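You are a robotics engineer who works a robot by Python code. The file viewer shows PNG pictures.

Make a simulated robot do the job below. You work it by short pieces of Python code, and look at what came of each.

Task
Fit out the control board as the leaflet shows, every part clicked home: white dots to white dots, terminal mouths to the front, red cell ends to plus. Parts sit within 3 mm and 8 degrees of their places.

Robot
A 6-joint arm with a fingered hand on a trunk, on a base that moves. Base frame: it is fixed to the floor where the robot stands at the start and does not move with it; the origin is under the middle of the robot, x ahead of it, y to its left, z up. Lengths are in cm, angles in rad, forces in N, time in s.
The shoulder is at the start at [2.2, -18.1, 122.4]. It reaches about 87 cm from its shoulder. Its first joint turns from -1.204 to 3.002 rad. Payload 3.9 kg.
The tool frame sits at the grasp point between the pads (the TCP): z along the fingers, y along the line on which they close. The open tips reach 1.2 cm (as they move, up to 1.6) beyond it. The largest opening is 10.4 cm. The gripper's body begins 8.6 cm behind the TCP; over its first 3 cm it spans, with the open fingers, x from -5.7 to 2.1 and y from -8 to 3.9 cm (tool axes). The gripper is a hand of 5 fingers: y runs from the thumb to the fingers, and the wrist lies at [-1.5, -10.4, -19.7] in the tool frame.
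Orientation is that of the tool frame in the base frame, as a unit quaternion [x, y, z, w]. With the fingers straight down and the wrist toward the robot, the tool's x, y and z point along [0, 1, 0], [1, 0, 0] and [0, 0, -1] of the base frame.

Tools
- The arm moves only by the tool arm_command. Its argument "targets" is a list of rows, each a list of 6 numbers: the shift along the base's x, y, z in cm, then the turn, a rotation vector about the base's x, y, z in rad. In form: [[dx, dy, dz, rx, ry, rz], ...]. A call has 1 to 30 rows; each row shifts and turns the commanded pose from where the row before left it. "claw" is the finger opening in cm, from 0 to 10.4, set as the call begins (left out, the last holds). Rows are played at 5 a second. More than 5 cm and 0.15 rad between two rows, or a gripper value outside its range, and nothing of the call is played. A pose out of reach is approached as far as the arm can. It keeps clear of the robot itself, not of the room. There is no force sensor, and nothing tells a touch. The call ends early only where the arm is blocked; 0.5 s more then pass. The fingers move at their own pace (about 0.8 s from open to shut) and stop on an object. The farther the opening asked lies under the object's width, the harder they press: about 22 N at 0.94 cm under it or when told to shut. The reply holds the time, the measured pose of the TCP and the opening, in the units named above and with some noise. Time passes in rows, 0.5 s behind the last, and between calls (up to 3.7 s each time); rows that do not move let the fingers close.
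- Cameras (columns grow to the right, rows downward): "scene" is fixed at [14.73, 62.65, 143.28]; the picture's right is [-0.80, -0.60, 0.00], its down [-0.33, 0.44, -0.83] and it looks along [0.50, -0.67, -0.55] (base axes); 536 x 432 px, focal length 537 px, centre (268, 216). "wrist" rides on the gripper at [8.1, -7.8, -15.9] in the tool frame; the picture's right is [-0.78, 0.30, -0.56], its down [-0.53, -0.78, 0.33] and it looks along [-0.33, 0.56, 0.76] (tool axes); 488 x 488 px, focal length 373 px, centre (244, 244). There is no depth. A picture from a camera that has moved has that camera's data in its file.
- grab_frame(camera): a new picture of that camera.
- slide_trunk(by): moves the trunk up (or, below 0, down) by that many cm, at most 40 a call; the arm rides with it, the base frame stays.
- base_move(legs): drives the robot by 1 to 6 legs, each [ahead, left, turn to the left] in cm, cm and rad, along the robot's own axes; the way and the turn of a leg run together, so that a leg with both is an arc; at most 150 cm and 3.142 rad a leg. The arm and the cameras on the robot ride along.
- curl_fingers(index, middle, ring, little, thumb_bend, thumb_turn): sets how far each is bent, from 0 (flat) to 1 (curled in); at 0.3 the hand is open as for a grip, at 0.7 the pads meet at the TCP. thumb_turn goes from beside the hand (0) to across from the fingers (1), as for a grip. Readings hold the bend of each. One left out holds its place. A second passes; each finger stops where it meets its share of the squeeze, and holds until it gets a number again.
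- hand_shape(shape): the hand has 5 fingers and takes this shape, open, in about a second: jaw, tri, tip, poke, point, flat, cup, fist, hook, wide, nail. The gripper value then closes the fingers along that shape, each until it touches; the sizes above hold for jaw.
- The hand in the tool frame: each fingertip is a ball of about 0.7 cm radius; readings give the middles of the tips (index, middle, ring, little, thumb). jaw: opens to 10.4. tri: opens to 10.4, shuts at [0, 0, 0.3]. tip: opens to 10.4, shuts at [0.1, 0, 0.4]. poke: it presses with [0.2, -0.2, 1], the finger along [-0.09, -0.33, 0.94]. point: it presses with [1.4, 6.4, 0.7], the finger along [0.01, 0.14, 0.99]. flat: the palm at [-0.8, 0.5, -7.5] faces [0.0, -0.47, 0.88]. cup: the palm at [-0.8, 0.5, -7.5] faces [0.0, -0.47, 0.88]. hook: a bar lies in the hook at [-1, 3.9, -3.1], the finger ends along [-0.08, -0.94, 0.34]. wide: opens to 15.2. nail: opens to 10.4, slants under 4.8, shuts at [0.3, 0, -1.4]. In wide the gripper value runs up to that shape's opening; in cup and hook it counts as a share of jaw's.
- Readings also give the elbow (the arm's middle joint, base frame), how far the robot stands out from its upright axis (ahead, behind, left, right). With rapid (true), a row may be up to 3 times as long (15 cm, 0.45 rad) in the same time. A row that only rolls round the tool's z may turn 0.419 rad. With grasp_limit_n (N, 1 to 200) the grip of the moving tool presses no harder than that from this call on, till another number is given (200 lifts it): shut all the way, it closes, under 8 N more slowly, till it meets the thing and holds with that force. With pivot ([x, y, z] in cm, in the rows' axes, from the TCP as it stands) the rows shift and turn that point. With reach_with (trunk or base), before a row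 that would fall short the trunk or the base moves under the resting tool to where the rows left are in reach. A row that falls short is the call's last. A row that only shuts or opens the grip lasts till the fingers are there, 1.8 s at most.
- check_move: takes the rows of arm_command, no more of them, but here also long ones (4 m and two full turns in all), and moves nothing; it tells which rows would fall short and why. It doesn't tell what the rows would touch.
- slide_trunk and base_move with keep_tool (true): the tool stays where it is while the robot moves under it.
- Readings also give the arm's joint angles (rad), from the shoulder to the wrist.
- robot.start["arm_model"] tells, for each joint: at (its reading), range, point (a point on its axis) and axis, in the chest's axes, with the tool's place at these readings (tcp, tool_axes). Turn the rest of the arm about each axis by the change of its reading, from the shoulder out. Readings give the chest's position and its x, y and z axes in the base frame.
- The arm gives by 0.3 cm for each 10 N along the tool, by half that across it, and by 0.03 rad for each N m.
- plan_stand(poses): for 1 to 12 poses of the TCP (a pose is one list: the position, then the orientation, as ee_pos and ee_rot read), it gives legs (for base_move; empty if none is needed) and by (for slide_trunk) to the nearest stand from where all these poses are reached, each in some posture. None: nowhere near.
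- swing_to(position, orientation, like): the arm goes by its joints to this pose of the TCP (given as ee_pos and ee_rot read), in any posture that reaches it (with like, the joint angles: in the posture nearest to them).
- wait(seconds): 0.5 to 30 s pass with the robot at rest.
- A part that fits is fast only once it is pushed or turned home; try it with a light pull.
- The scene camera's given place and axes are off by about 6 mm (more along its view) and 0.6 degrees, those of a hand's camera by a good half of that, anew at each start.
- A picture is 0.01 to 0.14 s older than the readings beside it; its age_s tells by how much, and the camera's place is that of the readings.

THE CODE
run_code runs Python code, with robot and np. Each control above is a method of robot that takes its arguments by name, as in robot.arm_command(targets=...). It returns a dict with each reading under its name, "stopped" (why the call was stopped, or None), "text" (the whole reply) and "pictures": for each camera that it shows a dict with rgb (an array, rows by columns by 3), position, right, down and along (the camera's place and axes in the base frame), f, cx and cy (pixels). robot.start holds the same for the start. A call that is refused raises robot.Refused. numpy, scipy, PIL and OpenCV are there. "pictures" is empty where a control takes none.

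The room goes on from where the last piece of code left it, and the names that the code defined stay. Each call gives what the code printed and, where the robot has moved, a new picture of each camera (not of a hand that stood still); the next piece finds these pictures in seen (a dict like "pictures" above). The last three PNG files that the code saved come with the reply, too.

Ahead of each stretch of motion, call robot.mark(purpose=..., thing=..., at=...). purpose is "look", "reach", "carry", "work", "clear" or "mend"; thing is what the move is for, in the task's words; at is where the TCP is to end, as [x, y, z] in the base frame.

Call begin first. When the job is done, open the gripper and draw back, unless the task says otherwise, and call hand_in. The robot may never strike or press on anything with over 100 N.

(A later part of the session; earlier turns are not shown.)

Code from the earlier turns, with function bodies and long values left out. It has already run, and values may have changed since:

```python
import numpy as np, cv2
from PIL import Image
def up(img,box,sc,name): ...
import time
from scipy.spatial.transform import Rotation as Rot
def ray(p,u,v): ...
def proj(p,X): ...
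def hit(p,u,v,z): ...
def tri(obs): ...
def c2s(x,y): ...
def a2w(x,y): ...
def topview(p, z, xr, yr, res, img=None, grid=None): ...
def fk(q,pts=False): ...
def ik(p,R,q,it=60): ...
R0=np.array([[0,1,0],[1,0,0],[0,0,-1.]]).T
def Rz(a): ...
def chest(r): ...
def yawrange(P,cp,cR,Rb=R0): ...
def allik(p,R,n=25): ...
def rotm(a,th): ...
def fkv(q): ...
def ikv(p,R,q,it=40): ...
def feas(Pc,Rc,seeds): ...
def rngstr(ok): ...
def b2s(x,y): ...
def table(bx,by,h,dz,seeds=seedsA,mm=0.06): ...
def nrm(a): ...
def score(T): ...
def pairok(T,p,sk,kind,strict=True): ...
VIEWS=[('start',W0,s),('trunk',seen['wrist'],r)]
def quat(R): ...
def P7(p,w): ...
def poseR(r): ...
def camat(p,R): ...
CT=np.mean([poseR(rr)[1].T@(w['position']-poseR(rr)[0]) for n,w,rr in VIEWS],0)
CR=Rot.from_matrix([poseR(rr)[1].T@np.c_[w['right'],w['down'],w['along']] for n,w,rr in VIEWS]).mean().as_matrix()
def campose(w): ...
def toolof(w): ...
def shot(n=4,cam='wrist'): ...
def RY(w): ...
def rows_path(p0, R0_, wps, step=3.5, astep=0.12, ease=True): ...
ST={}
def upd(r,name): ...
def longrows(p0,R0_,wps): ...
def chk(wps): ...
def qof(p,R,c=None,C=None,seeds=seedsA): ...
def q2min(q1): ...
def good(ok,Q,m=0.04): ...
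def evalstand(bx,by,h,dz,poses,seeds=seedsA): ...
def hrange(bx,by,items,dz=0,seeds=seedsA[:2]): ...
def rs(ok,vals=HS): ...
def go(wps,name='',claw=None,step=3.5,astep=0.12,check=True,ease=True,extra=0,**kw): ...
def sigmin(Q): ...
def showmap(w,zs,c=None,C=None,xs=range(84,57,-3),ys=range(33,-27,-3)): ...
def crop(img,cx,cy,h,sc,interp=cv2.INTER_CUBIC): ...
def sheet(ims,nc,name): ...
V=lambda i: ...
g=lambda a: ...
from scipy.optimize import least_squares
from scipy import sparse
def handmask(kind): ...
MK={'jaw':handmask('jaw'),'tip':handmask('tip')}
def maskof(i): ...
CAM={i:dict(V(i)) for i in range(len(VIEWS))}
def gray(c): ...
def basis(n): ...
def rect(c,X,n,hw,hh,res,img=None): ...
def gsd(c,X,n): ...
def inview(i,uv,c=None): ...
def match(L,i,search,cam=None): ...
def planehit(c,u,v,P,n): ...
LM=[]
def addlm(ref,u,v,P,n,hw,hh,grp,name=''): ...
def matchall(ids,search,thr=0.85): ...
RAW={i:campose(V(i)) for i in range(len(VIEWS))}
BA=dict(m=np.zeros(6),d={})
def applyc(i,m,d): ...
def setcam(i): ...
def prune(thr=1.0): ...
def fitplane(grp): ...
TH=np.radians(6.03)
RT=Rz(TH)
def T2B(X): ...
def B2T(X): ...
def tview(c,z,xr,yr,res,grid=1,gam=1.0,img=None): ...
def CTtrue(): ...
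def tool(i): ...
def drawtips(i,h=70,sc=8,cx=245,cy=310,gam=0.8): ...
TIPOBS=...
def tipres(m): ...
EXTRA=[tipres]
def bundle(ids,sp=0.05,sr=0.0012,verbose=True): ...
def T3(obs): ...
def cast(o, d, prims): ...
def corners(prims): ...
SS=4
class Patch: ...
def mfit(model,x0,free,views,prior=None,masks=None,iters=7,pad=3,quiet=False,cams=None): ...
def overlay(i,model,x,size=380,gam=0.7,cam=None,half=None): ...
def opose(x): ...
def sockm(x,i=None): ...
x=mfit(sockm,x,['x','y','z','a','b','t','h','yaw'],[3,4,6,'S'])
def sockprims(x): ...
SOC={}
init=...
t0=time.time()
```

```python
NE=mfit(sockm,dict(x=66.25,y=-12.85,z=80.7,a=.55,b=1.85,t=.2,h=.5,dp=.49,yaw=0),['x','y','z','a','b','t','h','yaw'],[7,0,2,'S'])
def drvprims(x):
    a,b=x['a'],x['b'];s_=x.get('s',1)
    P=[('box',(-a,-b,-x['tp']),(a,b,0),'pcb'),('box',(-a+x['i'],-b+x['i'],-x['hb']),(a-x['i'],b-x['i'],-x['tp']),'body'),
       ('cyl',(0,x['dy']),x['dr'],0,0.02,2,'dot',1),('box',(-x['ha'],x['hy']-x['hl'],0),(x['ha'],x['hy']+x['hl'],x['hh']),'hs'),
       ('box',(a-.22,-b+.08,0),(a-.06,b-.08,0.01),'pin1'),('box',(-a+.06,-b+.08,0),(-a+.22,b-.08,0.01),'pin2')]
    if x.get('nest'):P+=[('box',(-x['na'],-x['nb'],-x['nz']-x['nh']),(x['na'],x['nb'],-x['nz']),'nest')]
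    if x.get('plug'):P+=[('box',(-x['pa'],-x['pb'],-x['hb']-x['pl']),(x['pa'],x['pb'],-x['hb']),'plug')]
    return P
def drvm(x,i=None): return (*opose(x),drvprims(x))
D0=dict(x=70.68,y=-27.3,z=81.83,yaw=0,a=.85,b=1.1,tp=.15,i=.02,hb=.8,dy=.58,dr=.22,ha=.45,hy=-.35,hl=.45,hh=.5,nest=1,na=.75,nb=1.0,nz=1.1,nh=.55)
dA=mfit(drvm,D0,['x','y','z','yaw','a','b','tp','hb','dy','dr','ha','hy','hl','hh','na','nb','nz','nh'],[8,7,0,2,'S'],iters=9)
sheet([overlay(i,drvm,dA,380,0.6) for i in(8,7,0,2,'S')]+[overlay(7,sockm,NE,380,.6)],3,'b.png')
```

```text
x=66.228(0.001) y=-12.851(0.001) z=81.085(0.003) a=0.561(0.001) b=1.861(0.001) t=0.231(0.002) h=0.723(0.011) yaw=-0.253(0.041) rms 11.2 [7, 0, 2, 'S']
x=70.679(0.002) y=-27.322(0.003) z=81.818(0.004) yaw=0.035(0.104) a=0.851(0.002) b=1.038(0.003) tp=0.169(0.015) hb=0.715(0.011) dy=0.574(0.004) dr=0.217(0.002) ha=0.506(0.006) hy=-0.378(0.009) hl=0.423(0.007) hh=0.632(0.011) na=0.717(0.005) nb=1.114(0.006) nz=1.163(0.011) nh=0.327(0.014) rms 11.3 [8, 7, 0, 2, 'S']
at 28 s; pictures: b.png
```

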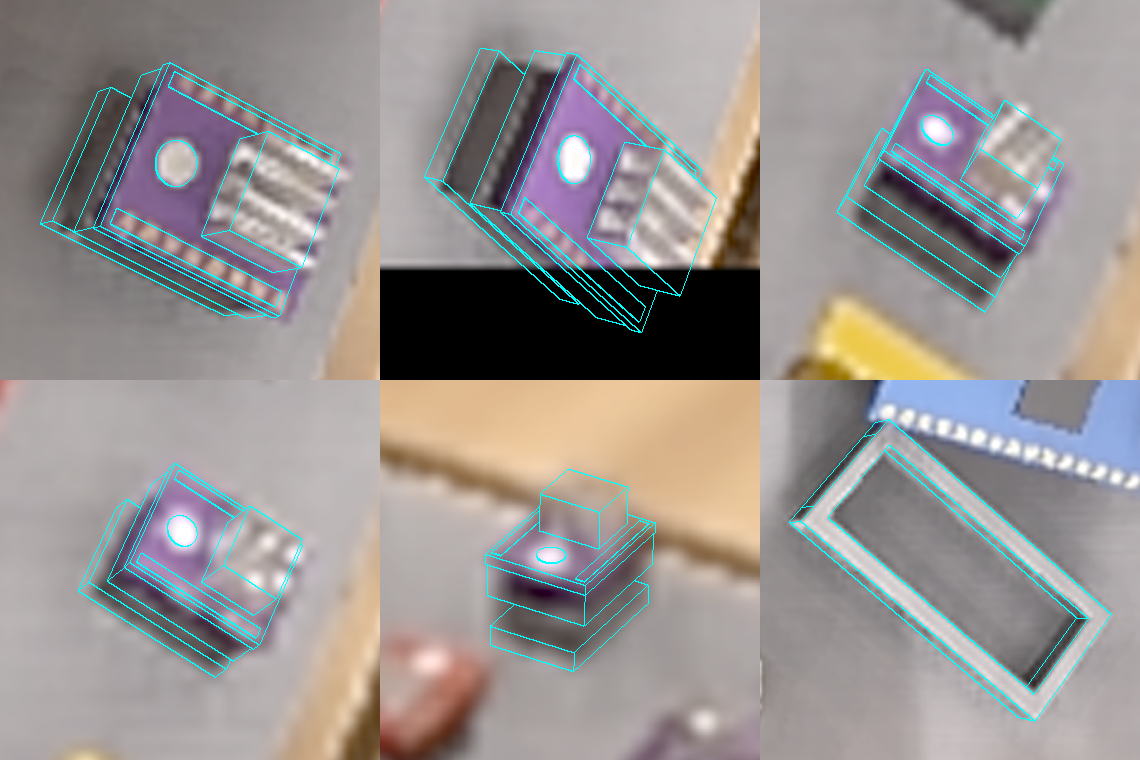

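```python
D0.update(a=.85,b=1.1,hb=.72,tp=.16,dy=.605,dr=.22,ha=.45,hy=-.33,hl=.45,hh=.6,na=.74,nb=.99,nz=.74,nh=.72,z=81.82,y=-27.35)
dA=mfit(drvm,D0,['x','y','z','yaw','a','b','hb','dy','ha','hy','hl','hh','na','nb','nz','nh'],[8,7,0,2,'S'],iters=7)
dB=mfit(drvm,dict(dA,x=66.2,y=-22.96),['x','y','z','yaw','a','b','dy'],[8,0,2,'S'],iters=6)
sheet([overlay(i,drvm,dA,380,0.6) for i in(8,7,0)]+[overlay(i,drvm,dB,380,0.6) for i in(8,0,'S')],3,'a.png')
BY=-0.25
def RTy(w): return Rz(TH+np.radians(w))@R0
SHAPE={}
def maskof(i):
    if i=='S' or (isinstance(i,str) and i[0]=='S'):return np.zeros((432,536),np.uint8)
    return MK['jaw' if i<=5 else SHAPE.get(i,'tip')]
def localize(i,search=0.35,sp=0.06,sr=0.0015,grps=('leaf','board','mat','env')):
    ob=[]
    for L in LM:
        if L['grp'] in grps and L.get('ok') and not L.get('gone'):
            uv=proj(CAM[i],L['X'])
            if not(0<uv[0]<488 and 0<uv[1]<488):continue
            m=match(L,i,search)
            if m and m[1]>0.87:ob.append((L,m[0]))
    if not ob:print('no landmarks');return
    X=np.array([L['X'] for L,_ in ob]);U=np.array([u for _,u in ob]);sg=np.array([0.25 if L['grp']=='leaf' else 0.15 for L,_ in ob])[:,None]
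    def rs_(d):
        c,M=applyc(i,BA['m'],d);Y=(X-c)@M;e=(244+372.8*Y[:,:2]/Y[:,2:]-U)/sg;nn=np.linalg.norm(e,axis=1,keepdims=True)+1e-9
        return np.r_[(e*np.sqrt(4*np.log1p(nn**2/4))/nn).ravel(),d[:3]/sp,d[3:]/sr]
    def rs0(d):
        c,M=applyc(i,BA['m'],d);Y=(X-c)@M;e=(244+372.8*Y[:,:2]/Y[:,2:]-U)/1.0
        return np.r_[e.ravel(),d[:3]/sp,d[3:]/sr]
    xs_=[.01]*3+[.0005]*3
    d=least_squares(rs0,np.zeros(6),x_scale=xs_,loss='soft_l1').x;d=least_squares(rs_,d,x_scale=xs_).x;BA['d'][i]=d;setcam(i)
    e=np.linalg.norm(proj(CAM[i],X)-U,axis=1)
    for (L,u),ee in zip(ob,e):
        if ee<0.8:L['obs'][i]=u
    print('  loc n',{g_:sum(L['grp']==g_ for L,_ in ob) for g_ in grps},'med %.2f out %d'%(np.median(e),(e>0.8).sum()),d[:3],np.degrees(d[3:]))
def upd(r,name):
    ST['r']=r;w=shot();VIEWS.append((name,w,r));i=len(VIEWS)-1;ST['i']=i;ST['w']=w
    SHAPE[i]=r['shape'] if r['shape'] in MK else 'tip';CAM[i]=dict(w);RAW[i]=campose(w);setcam(i)
    sc_=dict(CAM['S']);sc_.pop('g',None);sc_['rgb']=shot(4,'scene')['rgb'];CAM2['S%d'%i]=sc_
    localize(i)
    ST['p'],ST['R']=tool(i);f=np.array(r['fingertips'])
    rv=np.degrees(Rot.from_matrix(RT.T@ST['R']@R0.T).as_rotvec())
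    print(name,'#%d'%i,'t',r['time_s'],'T-tcp',B2T(ST['p']),'err',B2T(ST['p']-ST['cp']),'rot',np.round(rv,2),'w',r['width'],'idx',f[0],'th',f[4],'stop',r['stopped'])
    return r
CAM2={}
def goT(wps,name='',**kw):
    # waypoints are wanted true poses (T frame position, yaw or matrix); the present tracking offset is taken out
    dp=ST['cp']-ST['p'];dR=ST['cR']@ST['R'].T
    if kw.pop('raw',False):dp=ST.get('dp0',0*dp);dR=np.eye(3)
    return go([(T2B(p)+dp,dR@(RTy(w) if np.isscalar(w) else w)) for p,w in wps],name,**kw)
ST['p'],ST['R']=tool(8);print(B2T(ST['p']),B2T(ST['p']-ST['cp']))
```

```text
x=70.680(0.002) y=-27.392(0.003) z=81.801(0.004) yaw=-0.306(0.098) a=0.849(0.002) b=1.090(0.003) hb=0.489(0.008) dy=0.638(0.004) ha=0.522(0.005) hy=-0.347(0.008) hl=0.476(0.007) hh=0.687(0.010) na=0.738(0.004) nb=0.990(0.005) nz=0.738(0.015) nh=0.718(0.015) rms 11.1 [8, 7, 0, 2, 'S']
x=66.190(0.002) y=-22.989(0.003) z=81.801(0.004) yaw=-0.392(0.101) a=0.859(0.002) b=1.093(0.004) dy=0.644(0.004) rms 11.1 [8, 0, 2, 'S']
[ 72.084 -26.628  88.972] [-0.008  0.093 -0.028]
at 28 s; pictures: a.png
```

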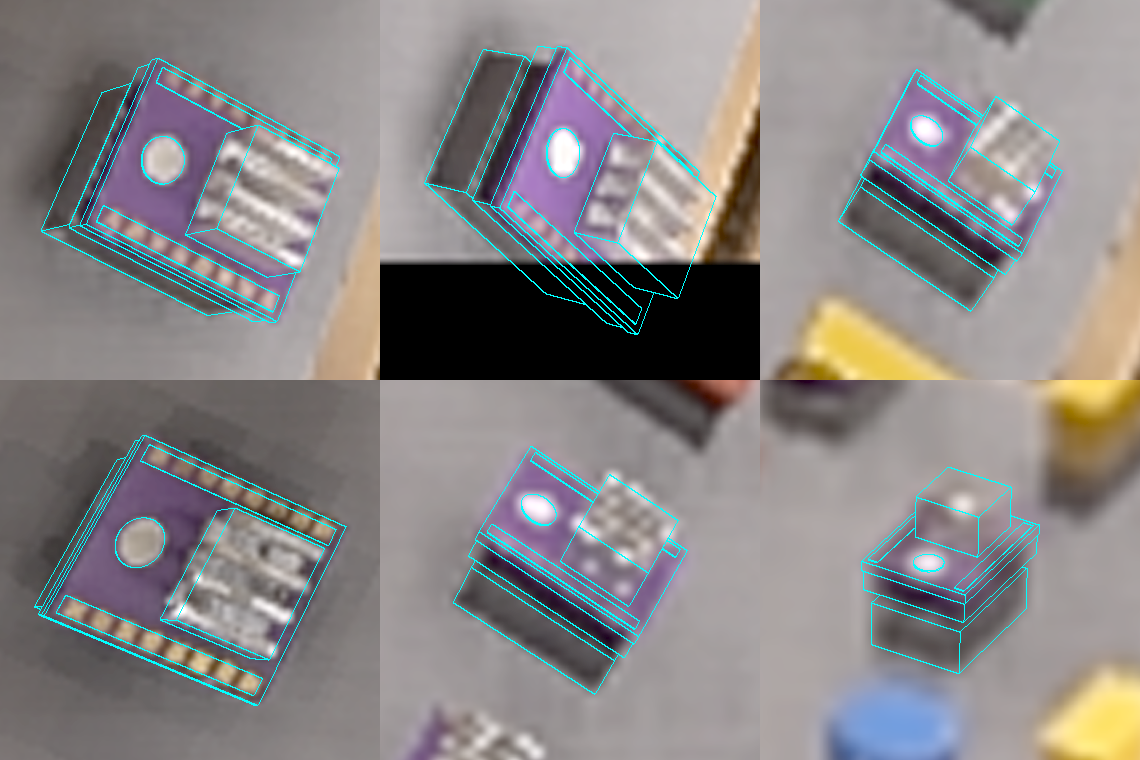

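```python
G=np.array([70.68+0.06,-27.41,81.93])
robot.mark(purpose='reach',thing='driver',at=T2B(G).tolist())
r=goT([(G+[0,0,3],BY),(G,BY)],'at dA',step=2.0)
def show(i=None,h=60,sc=9,gam=0.7,name='a.png',cx=240,cy=318):
    i=ST['i'] if i is None else i
    a=drawtips(i,h,sc,cx,cy,gam)
    c=CAM2['S%d'%i];uv=proj(c,tool(i)[0]);b=crop(c['rgb'],uv[0],uv[1],24,12);b=(255*(b/255.)**gam).astype(np.uint8)
    S=np.zeros((a.shape[0],a.shape[1]+b.shape[1],3),np.uint8);S[:,:a.shape[1]]=a;S[:b.shape[0],a.shape[1]:]=b[:a.shape[0]]
    Image.fromarray(S).save(name)
show(sc=7)
```

```text
loc n {'leaf': 9, 'board': 0, 'mat': 5, 'env': 0} med 0.16 out 0 [ 0.175  0.047 -0.162] [0.065 0.121 0.015]
at dA #9 t 29.7 T-tcp [ 70.649 -27.284  81.869] err [-0.099  0.219 -0.089] rot [-0.03 -0.33 -0.01] w 3.2 idx [0.02 2.21 0.4 ] th [ 0.02 -2.39  0.34] stop None
at 30 s; pictures: scene, wrist, a.png
```

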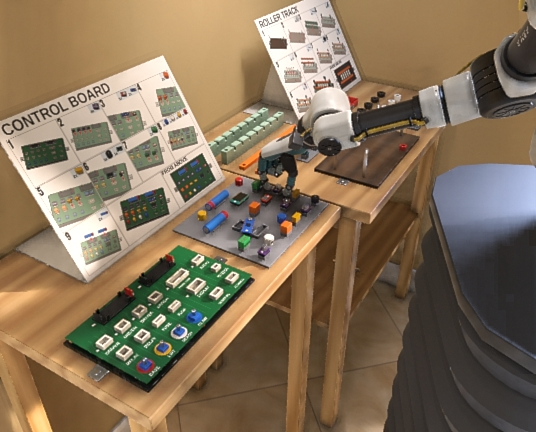

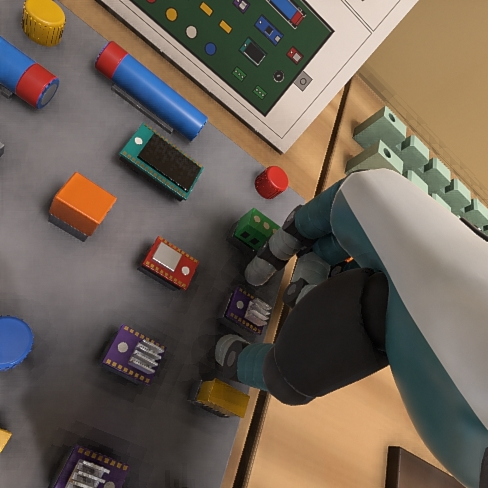

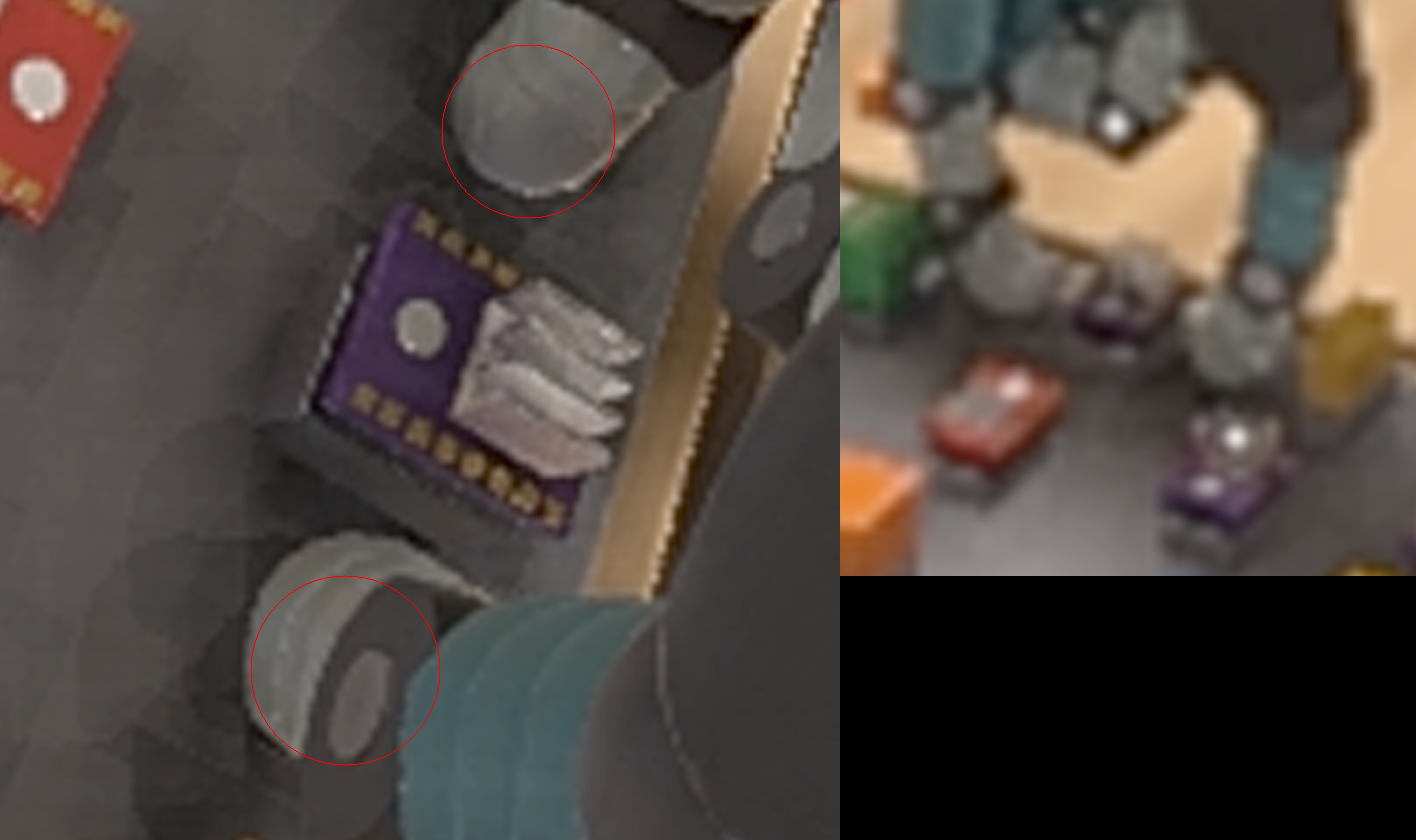

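```python
bundle(list(CAM),sp=0.08,sr=0.0015)
ST['p'],ST['R']=tool(9);print(B2T(ST['p']),'ee',B2T(ST['r']['ee_pos']),'cmd',B2T(ST['cp']))
MK['none']=np.zeros((488,488),np.uint8)
x9=mfit(drvm,dA,['x','y','yaw'],[9],masks={9:MK['none']},iters=5)
```

```text
it 3 mount [-0.271  0.179 -0.317] [ 0.127 -0.444 -0.109] sd [0.052 0.058 0.089] [0.068 0.084 0.074] extra [array([-0.176,  0.86 ,  0.01 , -0.195,  1.093, -0.414])]
0 7 med 0.05 out 0 [-0.016 -0.029 -0.008] [-0.03   0.024 -0.007]
1 40 med 0.05 out 0 [ 0.009  0.008 -0.025] [-0.04   0.026 -0.042]
2 111 med 0.06 out 0 [-0.012  0.075  0.04 ] [-0.026 -0.071  0.012]
3 74 med 0.03 out 0 [0.052 0.048 0.052] [-0.04  -0.094  0.037]
4 76 med 0.04 out 0 [ 0.028 -0.033 -0.017] [ 0.056 -0.018 -0.006]
5 2 med 0.07 out 0 [-0.044 -0.003  0.002] [-0.003  0.036  0.014]
6 25 med 0.05 out 0 [-0.022 -0.004 -0.02 ] [ 0.009  0.059 -0.092]
7 70 med 0.04 out 0 [-0.041 -0.117 -0.01 ] [0.013 0.043 0.041]
8 43 med 0.04 out 0 [-0.072  0.035  0.109] [ 0.057 -0.045  0.012]
S 122 med 0.06 out 0 [-0.015 -0.529 -0.702] [0.295 0.463 0.063]
9 14 med 0.06 out 0 [ 0.12   0.027 -0.114] [0.042 0.066 0.027]
[ 70.608 -27.305  81.929] ee [ 70.582 -27.406  81.88 ] cmd [ 70.748 -27.503  81.958]
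x=70.658(0.002) y=-27.445(0.002) yaw=-0.128(0.147) rms 9.5 [9]
at 30 s; pictures: none, as the robot has not moved
```

```python
def act(name,rows=None,**kw):
    r=robot.arm_command(targets=rows or [[0.]*6],**kw)
    for row in rows or []:
        ST['cp']=ST['cp']+row[:3];ST['cR']=Rot.from_rotvec(row[3:]).as_matrix()@ST['cR']
    upd(r,name)
    if r['stopped']:print(r['text']);ST['cp'],ST['cR']=ST['p'].copy(),ST['R'].copy()
    return r
r=act('grip dA',claw=0.0,grasp_limit_n=16)
print(r['text'])
show(sc=7)
```

```text
loc n {'leaf': 9, 'board': 0, 'mat': 5, 'env': 0} med 0.08 out 1 [ 0.109  0.026 -0.109] [0.054 0.063 0.023]
grip dA #10 t 31.1 T-tcp [ 70.612 -27.31   81.959] err [-0.136  0.193  0.001] rot [-0.07 -0.42 -0.02] w 1.31 idx [0.21 1.06 0.4 ] th [ 0.04 -1.41  0.16] stop None
time_s: 31.1
ee_pos: [73.09, -19.84, 81.91]
ee_rot: [0.669, 0.743, 0.002, 0.004]
width: 1.31
shape: tip
bend: [0.68, 0.95, 0.96, 0.98, 0.64, 1.0]
fingertips: [[0.21, 1.06, 0.4], [-0.9, -0.39, -5.0], [-2.51, -0.72, -5.75], [-3.63, -0.83, -6.37], [0.04, -1.41, 0.16]]
joint angles: [-0.281, 0.85, 0.0, 1.422, 0.529, -0.595, 0.559]
elbow: [33.42, -26.52, 112.76]
joints allow a turn about the tool's z of: [2.269, -1.222]
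trunk travel left (down, up): [-44.9, 0.8]
robot x, y, heading: [13.17, 11.6, 0.548]
stands out: [39.4, 31.6, 28.4, 64.6]
chest position: [10.49, 9.37, 134.61]
chest axes: [[0.8545, 0.5195, -0.0002], [-0.5195, 0.8545, 0.0042], [0.0023, -0.0034, 1.0]]
at 31 s; pictures: scene, wrist, a.png
```

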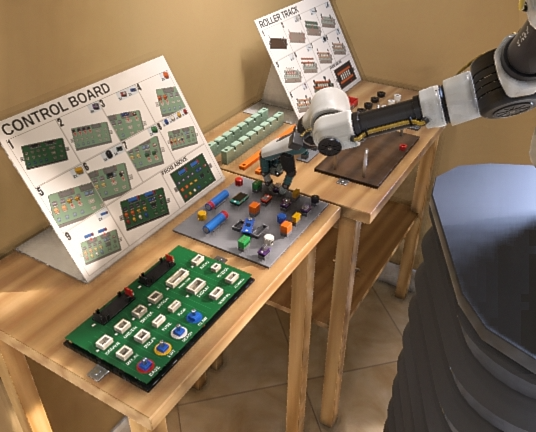

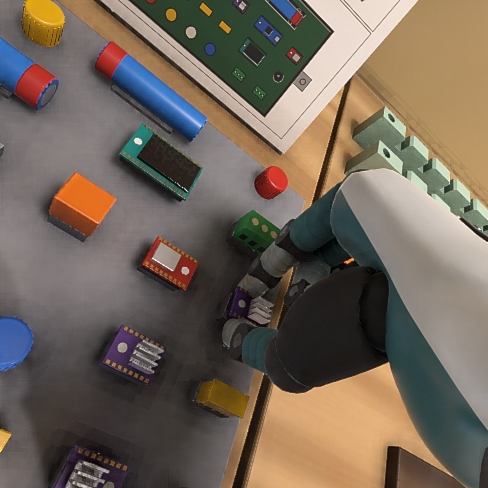

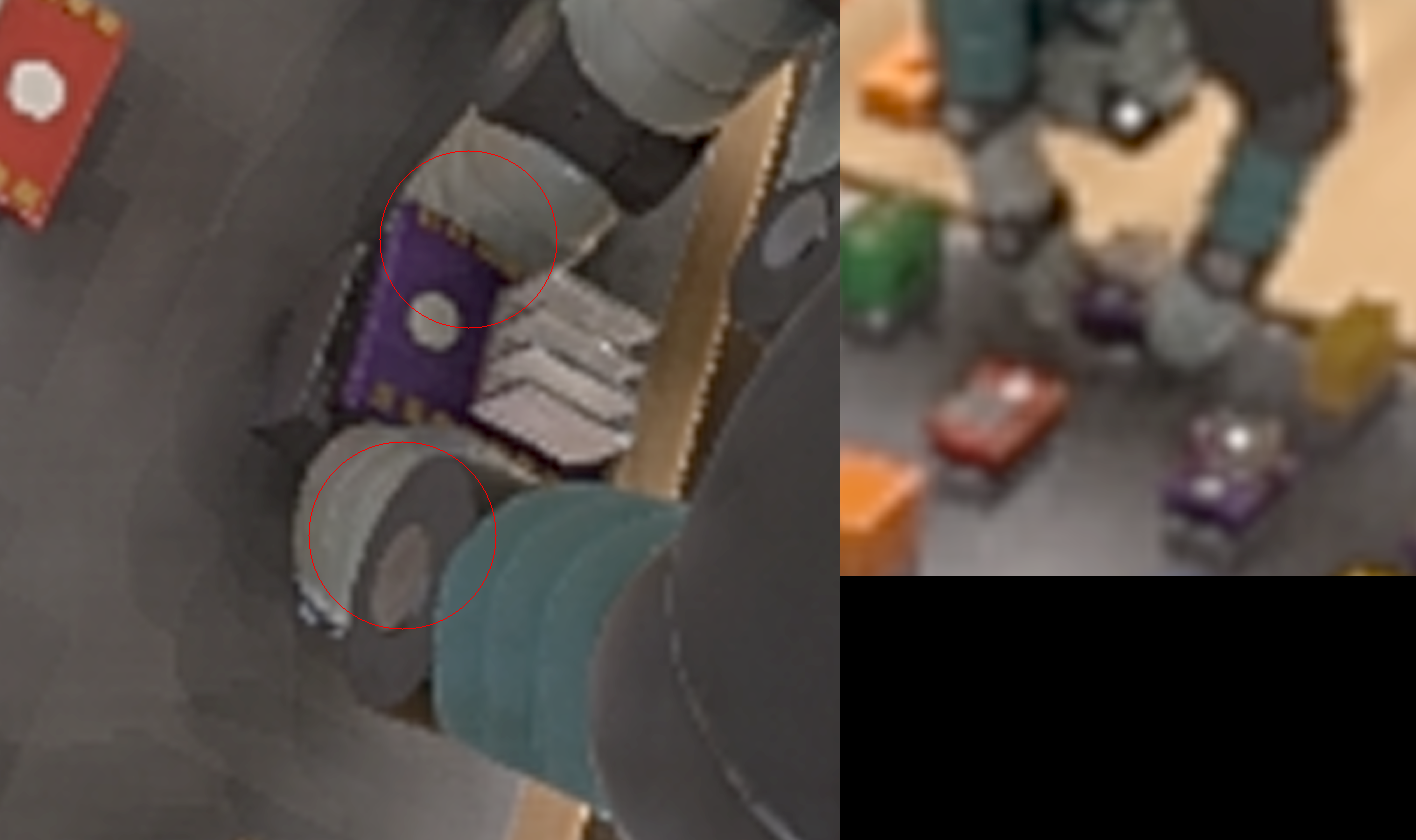

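```python
def camof(i): return CAM[i] if i in CAM else CAM2[i]
def thumbmask(i,rad=0.88,extra=()):
    # mask of the thumb, which is in front of the held part
    m=np.zeros((488,488),np.uint8);p,R=tool(i);f=np.array(VIEWS[i][2]['fingertips'])
    for off,rr in(([0,0,-0.1],rad),([-0.15,-0.25,-1.0],rad),([-0.3,-0.7,-2.0],rad+0.1),([-0.5,-1.2,-3.2],rad+0.2))+tuple(extra):
        X=p+R@(f[4]+off);uv=proj(CAM[i],X);cv2.circle(m,(int(round(uv[0]*8-4)),int(round(uv[1]*8-4))),int(8*rr*372.8/np.linalg.norm(X-CAM[i]['position'])),1,-1,shift=3)
    return m
def tint(im_i,m):
    c=dict(CAM[im_i]);a=c['rgb'].copy();a[m>0]=(a[m>0]*0.6+np.array([60,0,0])).astype(np.uint8);c['rgb']=a;return c
m=thumbmask(10)
x10=mfit(drvm,dict(x9,nest=0,z=81.85),['x','y','z','yaw','rx','ry'],[10],masks={10:m},prior={'z':0.1},iters=10)
sheet([overlay(10,drvm,x10,600,0.5,cam=tint(10,m),half=36),overlay(10,drvm,dict(x10,a=0.01,b=.01,dr=.01,ha=.01,hl=.01),600,0.5,half=36)],2,'a.png')
```

```text
Traceback (most recent call last):
  File "code50", line 12, in <module>
    x10=mfit(drvm,dict(x9,nest=0,z=81.85),['x','y','z','yaw','rx','ry'],[10],masks={10:m},prior={'z':0.1},iters=10)
  File "code43", line 67, in mfit
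    v=np.array([x[k] for k in free],float);v0=v.copy();ps=np.array([(prior or {}).get(k,10. if k in('yaw','rx','ry') else 0.5) for k in free])
                ~^^^
KeyError: 'rx'
at 31 s; pictures: none, as the robot has not moved
```

```python
x10=mfit(drvm,dict(x9,nest=0,z=81.85,rx=0,ry=0,yaw=4),['x','y','z','yaw','rx','ry'],[10],masks={10:m},prior={'z':0.1},iters=12)
sheet([overlay(10,drvm,x10,600,0.5,cam=tint(10,m),half=36),overlay(10,drvm,dict(x10,a=0.01,b=.01,dr=.01,ha=.01,hl=.01,hh=.01),600,0.5,half=36)],2,'a.png')
```

```text
x=70.763(0.004) y=-27.524(0.004) z=81.904(0.007) yaw=1.657(0.222) rx=-1.600(0.320) ry=4.549(0.292) rms 10.1 [10]
at 31 s; pictures: a.png
```

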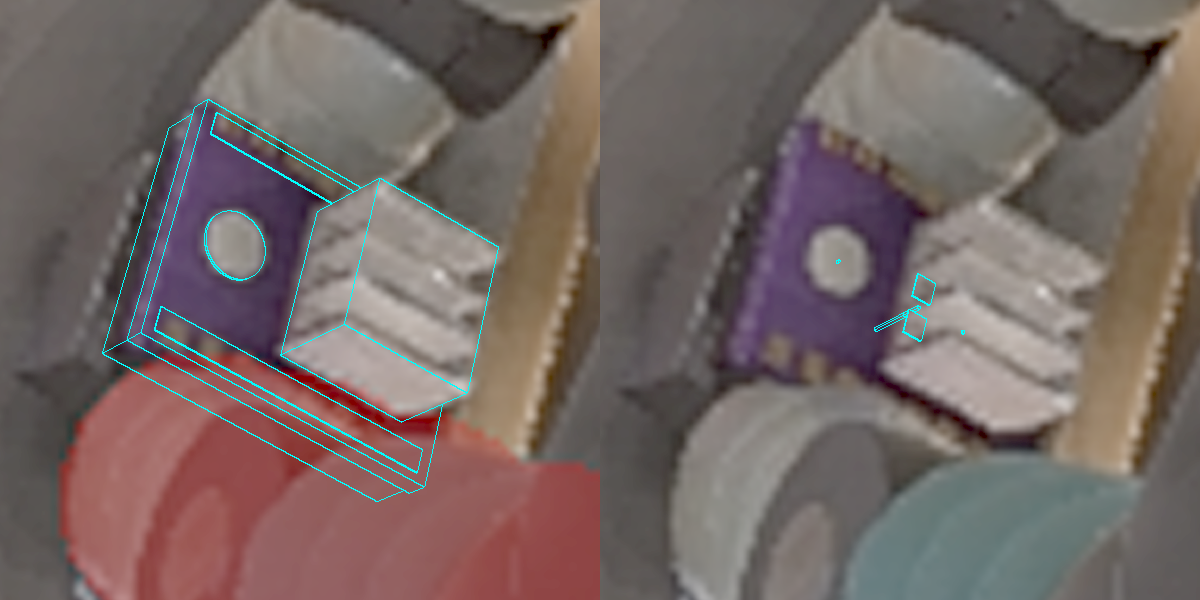

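```python
robot.mark(purpose='carry',thing='driver',at=T2B([70.46,13.29,83.2]).tolist())
p=B2T(ST['p'])
r=goT([(p+[0,0,4.5],ST['R'])],'lift dA',step=1.5)
show(sc=7,gam=0.6)
```

```text
loc n {'leaf': 19, 'board': 0, 'mat': 5, 'env': 0} med 0.08 out 0 [-0.023 -0.067 -0.005] [0.04  0.06  0.097]
lift dA #11 t 32.4 T-tcp [ 70.512 -27.399  86.301] err [-0.236  0.104 -0.157] rot [-0.1  -0.44 -0.07] w 1.05 idx [0.09 0.94 0.39] th [ 0.04 -1.41  0.16] stop None
at 32 s; pictures: scene, wrist, a.png
```

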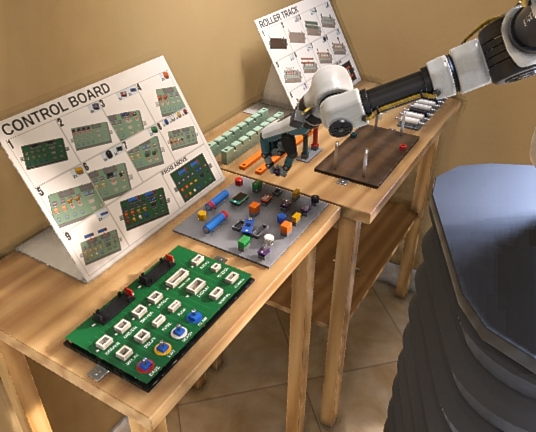

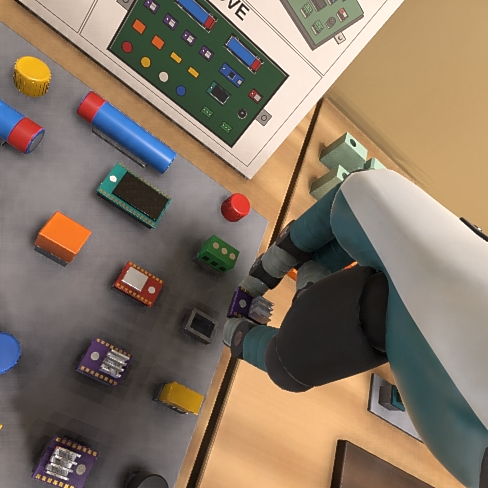

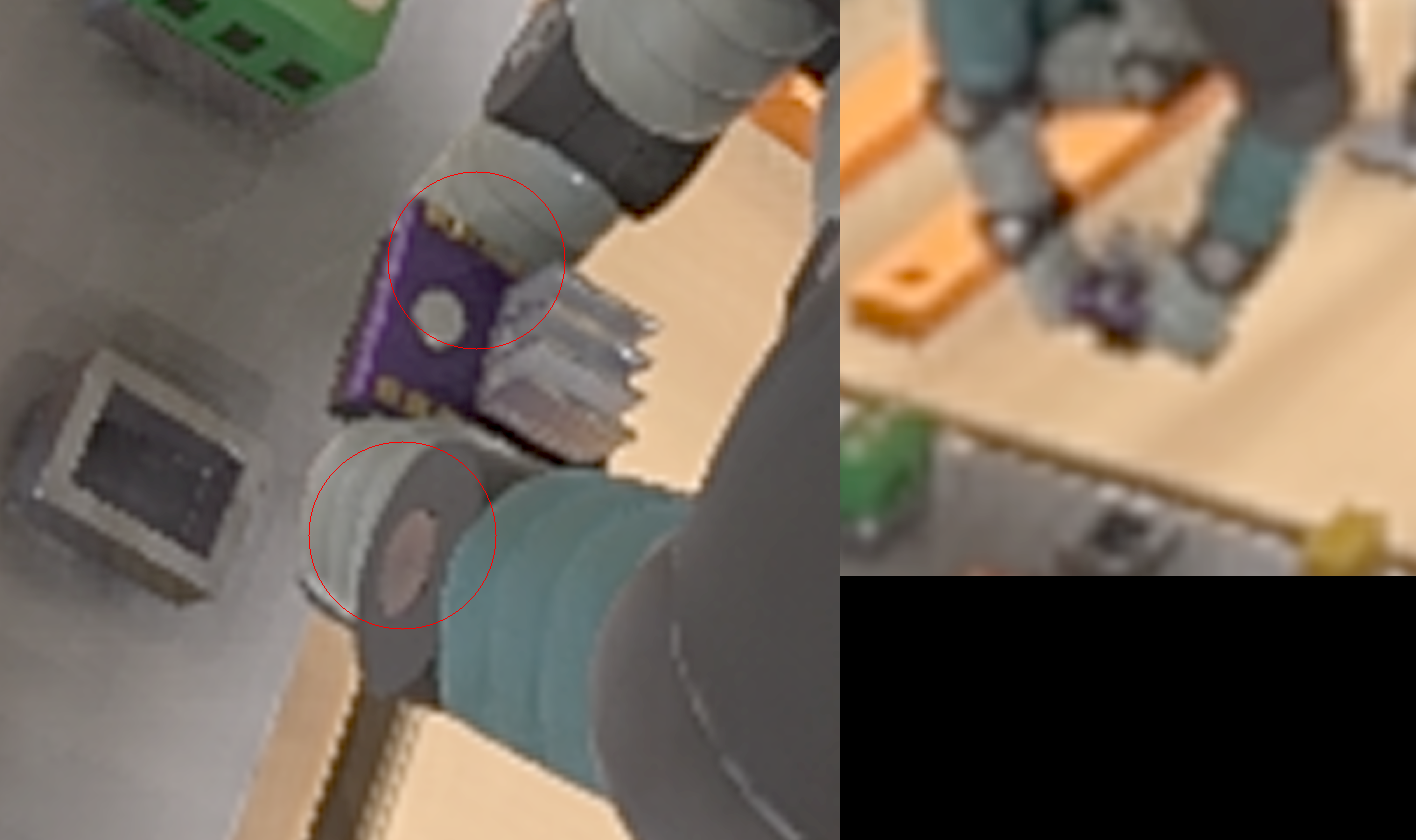

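```python
for k,c in CAM2.items():
    for kk in('position','right','down','along'):c[kk]=CAM['S'][kk]
def drvprims(x):
    a,b=x['a'],x['b'];i_=x['i'];j_=x.get('j',i_)
    P=[('box',(-a,-b,-x['tp']),(a,b,0),'pcb'),('box',(-a+i_,-b+j_,-x['hb']),(a-i_,b-j_,-x['tp']),'body'),
       ('cyl',(0,x['dy']),x['dr'],0,0.02,2,'dot',1),('box',(-x['ha'],x['hy']-x['hl'],0),(x['ha'],x['hy']+x['hl'],x['h0']),'hs')]
    for k in range(4):
        c=(-x['ha']+x['ft']/2)*(1-2*k/3);P.append(('box',(c-x['ft']/2,x['hy']-x['hl'],x['h0']),(c+x['ft']/2,x['hy']+x['hl'],x['hh']),'fin%d_'%k))
    for sx in(-1,1):
        for k in range(8):
            y=(k-3.5)*x['pp'];P.append(('box',(sx*x['px']-.08,y-.075,0),(sx*x['px']+.08,y+.075,0.02),'pcb','pin%d_'%sx))
    if x.get('nest'):P+=[('box',(-x['na'],-x['nb'],-x['nz']-x['nh']),(x['na'],x['nb'],-x['nz']),'nest')]
    if x.get('plug'):P+=[('box',(-x['pa'],-x['pb'],-x['hb']-x['pl']),(x['pa'],x['pb'],-x['hb']),'plug')]
    return P
t0=time.time()
dA2=mfit(drvm,dict(dA,x=x9['x'],y=x9['y'],z=81.8,h0=.15,ft=.1,pp=.254,px=.73,i=.1,j=.1,hb=.55,ha=.48,hy=-.4,hl=.45,hh=.7),['x','y','z','a','b','dy','ha','hy','hl','hh','ft','pp','px','i','j','hb'],[9,8,7],masks={9:thumbmask(9)},iters=6)
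print(time.time()-t0)
p=B2T(ST['p']);m=thumbmask(11)
x11=mfit(drvm,dict(dA2,nest=0,x=p[0]+.15,y=p[1]-.2,z=p[2]+0.0,rx=0,ry=4,yaw=0,plug=1,pa=.4,pb=.65,pl=.85),['x','y','z','yaw','rx','ry'],[11],masks={11:m},prior={'z':0.3},iters=12)
print(p)
sheet([overlay(9,drvm,dA2,560,0.5,half=36),overlay(11,drvm,x11,560,0.5,cam=tint(11,m),half=36),overlay('S11',drvm,x11,560,0.8,cam=CAM2['S11'],half=18),overlay('S10',drvm,dict(x11,**{k:x10[k] for k in('x','y','z','rx','ry','yaw')}),560,0.6,cam=CAM2['S10'],half=18)],2,'a.png')
```

```text
x=70.614(0.001) y=-27.434(0.002) z=81.867(0.003) a=0.839(0.003) b=1.087(0.003) dy=0.657(0.003) ha=0.498(0.002) hy=-0.318(0.003) hl=0.487(0.002) hh=0.675(0.003) ft=0.105(0.002) pp=0.256(0.001) px=0.728(0.002) i=0.102(0.005) j=0.135(0.005) hb=0.720(0.006) rms 9.5 [9, 8, 7]
106.96935224533081
x=70.647(0.003) y=-27.587(0.003) z=86.369(0.005) yaw=2.511(0.126) rx=-0.226(0.140) ry=3.770(0.197) rms 8.2 [11]
[ 70.512 -27.399  86.301]
at 32 s; pictures: a.png
```

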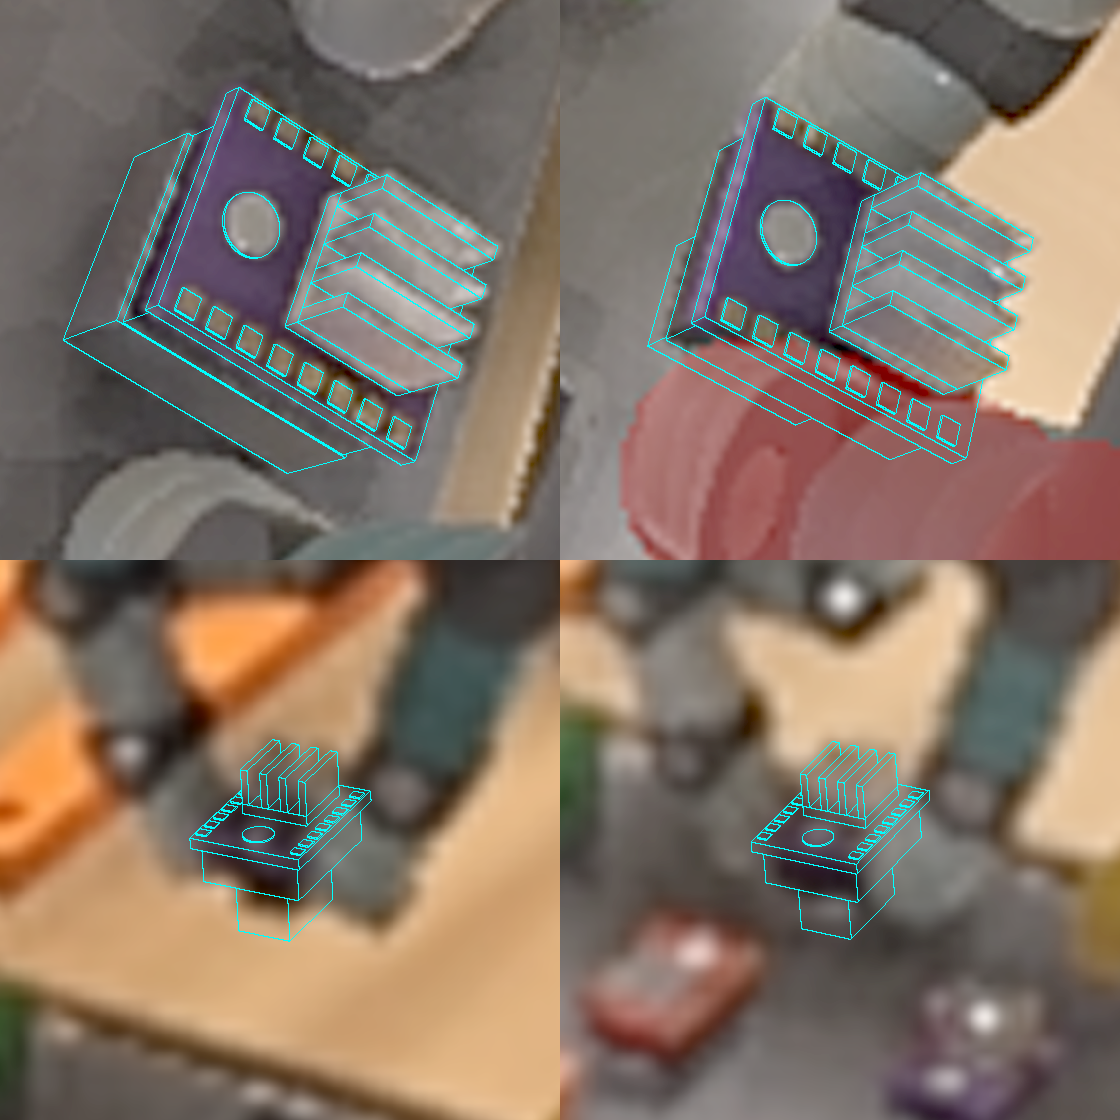

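```python
_cast0=cast
def cast(o,d,prims,grid=None):
    # grid=(H,W,projfun): rays laid out as an image, projfun maps object points to ray indices (col,row)
    if grid is None:return _cast0(o,d,prims)
    H,W,pf=grid;D=d.reshape(H,W,3);TB=np.full((H,W),np.inf,np.float32);LAB=np.zeros((H,W),int);names_=['bg']
    def lid(s_):
        if s_ not in names_:names_.append(s_)
        return names_.index(s_)
    INV=(1/np.where(np.abs(D)<1e-12,1e-12,D)).astype(np.float32)
    for pr in prims:
        cs=corners([pr]) if pr[0]!='sph' else corners([('box',np.array(pr[1])-pr[2],np.array(pr[1])+pr[2],'')])
        uv=pf(cs);x0,y0=np.clip(np.floor(uv.min(0)).astype(int)-2,0,[W,H]);x1,y1=np.clip(np.ceil(uv.max(0)).astype(int)+2,0,[W,H])
        sl=(slice(y0,y1),slice(x0,x1));tb=TB[sl];lab=LAB[sl];inv=INV[sl];dd=D[sl]
        if pr[0]=='box':
            _,lo,hi,nm=pr[:4];top=pr[4] if len(pr)>4 else nm+'z';ids=[lid(nm+'x'),lid(nm+'y'),lid(top)]
            tn=[];tf=None
            for k in range(3):
                a=np.float32(lo[k]-o[k])*inv[...,k];b=np.float32(hi[k]-o[k])*inv[...,k];tn.append(np.minimum(a,b));m_=np.maximum(a,b);tf=m_ if tf is None else np.minimum(tf,m_)
            t=np.maximum(np.maximum(tn[0],tn[1]),tn[2]);h=(t<tf)&(t<tb)
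            lab[h]=np.where(t==tn[2],ids[2],np.where(t==tn[0],ids[0],ids[1]))[h];tb[h]=t[h]
        elif pr[0]=='cyl':
            _,c,rad,a0,a1,ax,nm,ns=pr;i,j=[k for k in range(3) if k!=ax]
            ox,oy=o[i]-c[0],o[j]-c[1];A=dd[...,i]**2+dd[...,j]**2;B_=ox*dd[...,i]+oy*dd[...,j];Dq=B_**2-A*(ox**2+oy**2-rad**2)
            sq=np.sqrt(np.maximum(Dq,0));ts,te=(-B_-sq)/A,(-B_+sq)/A
            z1,z2=(a0-o[ax])*inv[...,ax],(a1-o[ax])*inv[...,ax];zn,zf=np.minimum(z1,z2),np.maximum(z1,z2)
            t=np.maximum(ts,zn);h=(Dq>0)&(t<np.minimum(te,zf))&(t<tb)
            ang=((np.arctan2(oy+t*dd[...,j],ox+t*dd[...,i])/(2*np.pi)+0.5)*ns).astype(int)%ns
            ids=np.array([lid(nm+'s%d'%k) for k in range(ns)]);cap=lid(nm+'c')
            lab[h]=np.where(zn>ts,cap,ids[ang])[h];tb[h]=t[h]
        else:
            _,c,rad,nm=pr;oc=o-np.array(c);A=(dd*dd).sum(-1);B_=dd@oc;Dq=B_**2-A*(oc@oc-rad**2);t=(-B_-np.sqrt(np.maximum(Dq,0)))/A
            h=(Dq>0)&(t<tb);lab[h]=lid(nm);tb[h]=t[h]
    return LAB.ravel(),names_
def _synth(s_,x):
    pos,R,prims=s_.model(x,s_.i)
    lab,nm=cast((s_.c['position']-pos)@R,s_.d@R,prims,(s_.h*SS,s_.w*SS,lambda P:(proj(s_.c,P@R.T+pos)-[s_.x0,s_.y0])*SS));K=len(nm)+11
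    lab=np.where(lab==0,s_.sec,lab+11)
    if not hasattr(s_,'pix'):s_.pix=((np.arange(s_.h*SS)[:,None]//SS)*s_.w+np.arange(s_.w*SS)[None]//SS).ravel()
    A=np.bincount(s_.pix*K+lab,minlength=s_.h*s_.w*K).reshape(s_.h,s_.w,K).astype(np.float32)/SS**2
    A=cv2.GaussianBlur(A,(5,5),0.45 if not isinstance(s_.i,str) else 0.7)[s_.roi].astype(float);y=s_.img[s_.roi];Aw=A*s_.wt[:,None]
    col=np.linalg.solve(Aw.T@A+1e-2*np.eye(K),Aw.T@y+1e-2*y.mean(0));s_.pred=A@col;return s_.pred-y
Patch.synth=_synth
def scenetips(i,h=16,sc=18,gam=0.8,circ=True):
    c=CAM2['S%d'%i];p,R=tool(i);m=proj(c,p);im=crop(c['rgb'],m[0],m[1],h,sc,cv2.INTER_LANCZOS4);im=np.ascontiguousarray((255*(im/255.)**gam).astype(np.uint8))
    if circ:
      for f in np.array(VIEWS[i][2]['fingertips'])[[0,4]]:
        X=p+R@f;uv=proj(c,X);rad=0.7*537/np.linalg.norm(X-c['position']);cv2.circle(im,tuple(int(v) for v in (uv-m+h)*sc),int(rad*sc),(255,0,0),1)
    return im
sheet([scenetips(9,gam=.6),scenetips(11),scenetips(10,gam=.6),scenetips(11,circ=False)],2,'a.png')
print(VIEWS[11][2]['text'])
```

```text
time_s: 32.4
ee_pos: [73.05, -19.9, 86.26]
ee_rot: [0.669, 0.743, 0.002, 0.004]
width: 1.05
shape: tip
bend: [0.67, 1.0, 1.0, 1.0, 0.64, 1.0]
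fingertips: [[0.09, 0.94, 0.39], [-0.77, -0.18, -5.82], [-2.43, -0.61, -6.49], [-3.68, -0.69, -7.03], [0.04, -1.41, 0.16]]
joint angles: [-0.415, 1.014, 0.0, 1.566, 0.534, -0.6, 0.759]
elbow: [34.37, -30.01, 117.68]
joints allow a turn about the tool's z of: [2.443, -0.349]
trunk travel left (down, up): [-44.9, 0.8]
robot x, y, heading: [13.17, 11.6, 0.548]
stands out: [39.3, 31.6, 28.4, 64.6]
chest position: [10.47, 9.35, 134.61]
chest axes: [[0.8545, 0.5195, -0.0001], [-0.5195, 0.8545, 0.0042], [0.0022, -0.0035, 1.0]]
at 32 s; pictures: a.png
```

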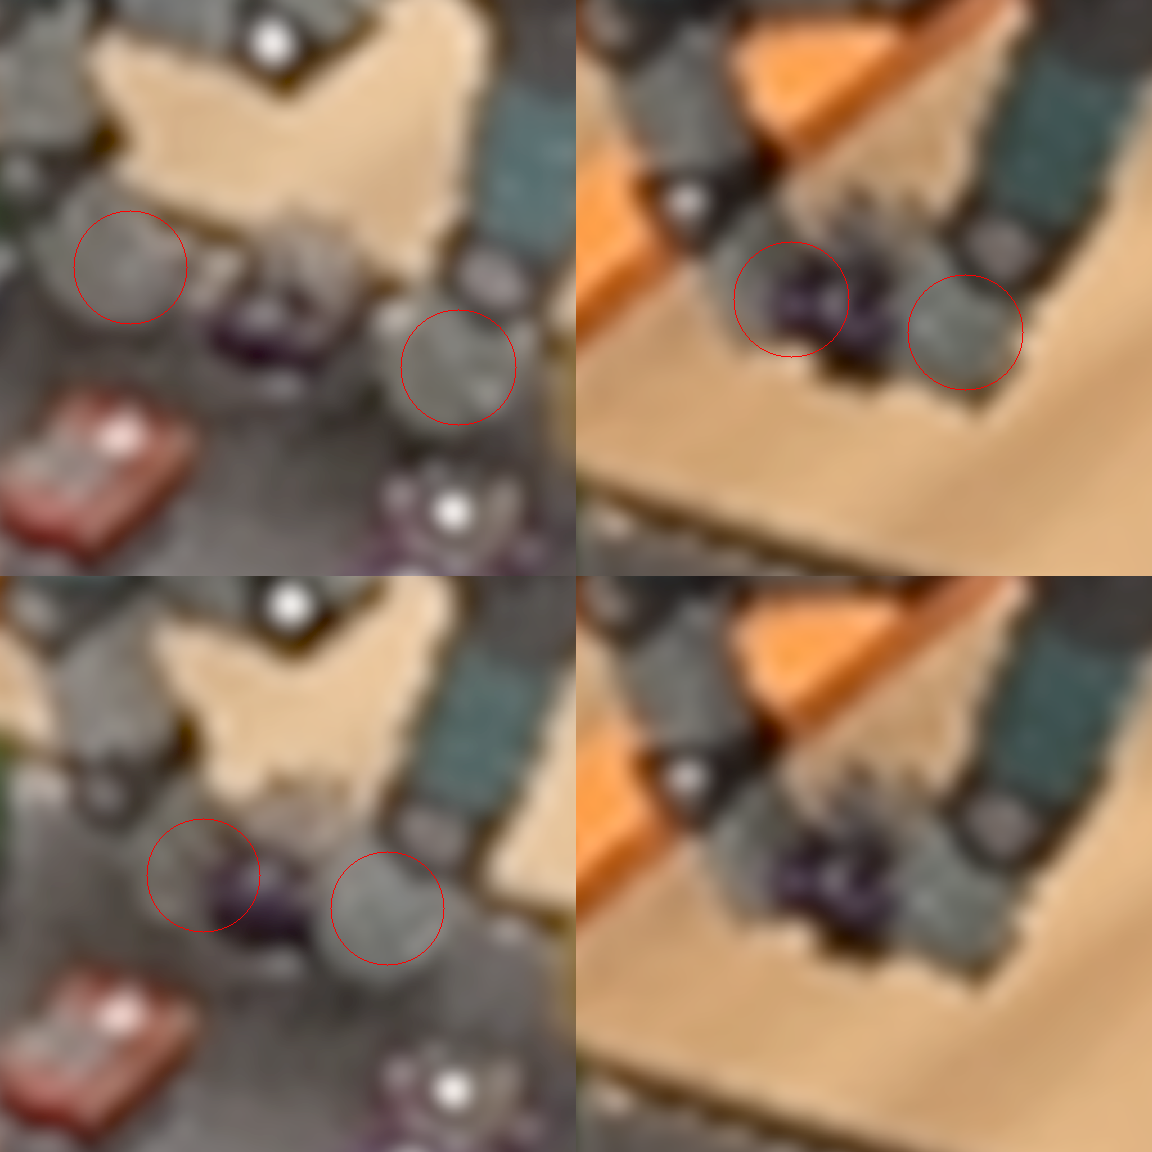

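```python
def refit_sockets(keys,views):
    for k in keys:
        print(k,end=' ');SOC[k]=mfit(sockm,dict(SOC[k],yaw=BY),['x','y','z'],views(k),iters=4)
def sviews(k):return [6,'S']+([3,4] if k not in('proc','radio','buzz','t2','disp') else [])+([2] if k in('radio','buzz') else [])+([4] if k=='disp' else [])+([3] if k=='t2' else [])
t0=time.time();refit_sockets(list(SOC),sviews);print(time.time()-t0)
def inhand(x,i):
    pos,R=opose(x);p,Rt=tool(i);return Rt.T@(pos-p),Rt.T@R
def toolfor(H,P,yaw=BY):
    # tool pose (T position, matrix) that puts the part upright at T position P
    Rp=RT@Rz(np.radians(yaw));Rt=Rp@H[1].T;return B2T(T2B(P)-Rt@H[0]),Rt
def partat(H,i,x):
    p,Rt=tool(i);pos=B2T(p+Rt@H[0]);e=Rot.from_matrix(RT.T@Rt@H[1]).as_euler('xyz',degrees=True)
    return dict(x,x=pos[0],y=pos[1],z=pos[2],rx=e[0],ry=e[1],yaw=e[2])
H=inhand(x11,11);print(H)
def chkT(wps):
    dp=ST['cp']-ST['p'];dR=ST['cR']@ST['R'].T
    return chk([(T2B(p)+dp,dR@(RTy(w) if np.isscalar(w) else w)) for p,w in wps])
k='d4';S_=SOC[k]
wp=[toolfor(H,[71.5,-18,88]),toolfor(H,[S_['x'],S_['y']-4,87]),toolfor(H,[S_['x'],S_['y'],84.6]),toolfor(H,[S_['x'],S_['y'],82.6])]
print(chkT(wp),qof(T2B(wp[-1][0]),wp[-1][1]))
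```

```text
d1 x=70.471(0.002) y=24.645(0.002) z=82.349(0.003) rms 11.0 [6, 'S', 3, 4]
d2 x=70.449(0.002) y=20.840(0.002) z=82.357(0.003) rms 10.9 [6, 'S', 3, 4]
d3 x=70.432(0.002) y=17.037(0.001) z=82.340(0.003) rms 11.0 [6, 'S', 3, 4]
d4 x=70.422(0.002) y=13.240(0.001) z=82.331(0.003) rms 10.8 [6, 'S', 3, 4]
proc x=70.389(0.002) y=7.525(0.001) z=82.315(0.003) rms 11.0 [6, 'S']
r1 x=66.463(0.001) y=24.655(0.002) z=82.368(0.003) rms 9.7 [6, 'S', 3, 4]
r2 x=66.448(0.001) y=20.855(0.002) z=82.349(0.003) rms 10.8 [6, 'S', 3, 4]
f1 x=66.444(0.001) y=17.067(0.001) z=82.300(0.003) rms 9.5 [6, 'S', 3, 4]
f2 x=66.418(0.001) y=13.256(0.001) z=82.311(0.003) rms 9.5 [6, 'S', 3, 4]
disp x=66.380(0.001) y=7.565(0.001) z=82.302(0.003) rms 11.8 [6, 'S', 4]
buzz x=66.348(0.002) y=1.849(0.001) z=82.332(0.003) rms 10.0 [6, 'S', 2]
t1 x=62.372(0.001) y=7.275(0.001) z=82.323(0.002) rms 9.6 [6, 'S', 3, 4]
t2 x=62.351(0.001) y=2.665(0.001) z=82.331(0.002) rms 9.8 [6, 'S', 3]
radio x=70.377(0.004) y=1.840(0.003) z=82.294(0.005) rms 11.7 [6, 'S', 2]
7.3188865184783936
(array([-0.188,  0.136, -0.067]), array([[ 0.045,  0.999,  0.005],
       [ 0.996, -0.045,  0.073],
       [ 0.073,  0.002, -0.997]]))
row 3 (row 3: the arm would meet the robot's body; short by 0.7 cm and 0.0 rad; another posture of the arm reaches the last pose; with reach_with the robot looks for a place from which the rows are in reach) [ 0.206 -0.156  0.     1.318 -0.577 -0.923  0.685]
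at 32 s; pictures: scene, wrist
```

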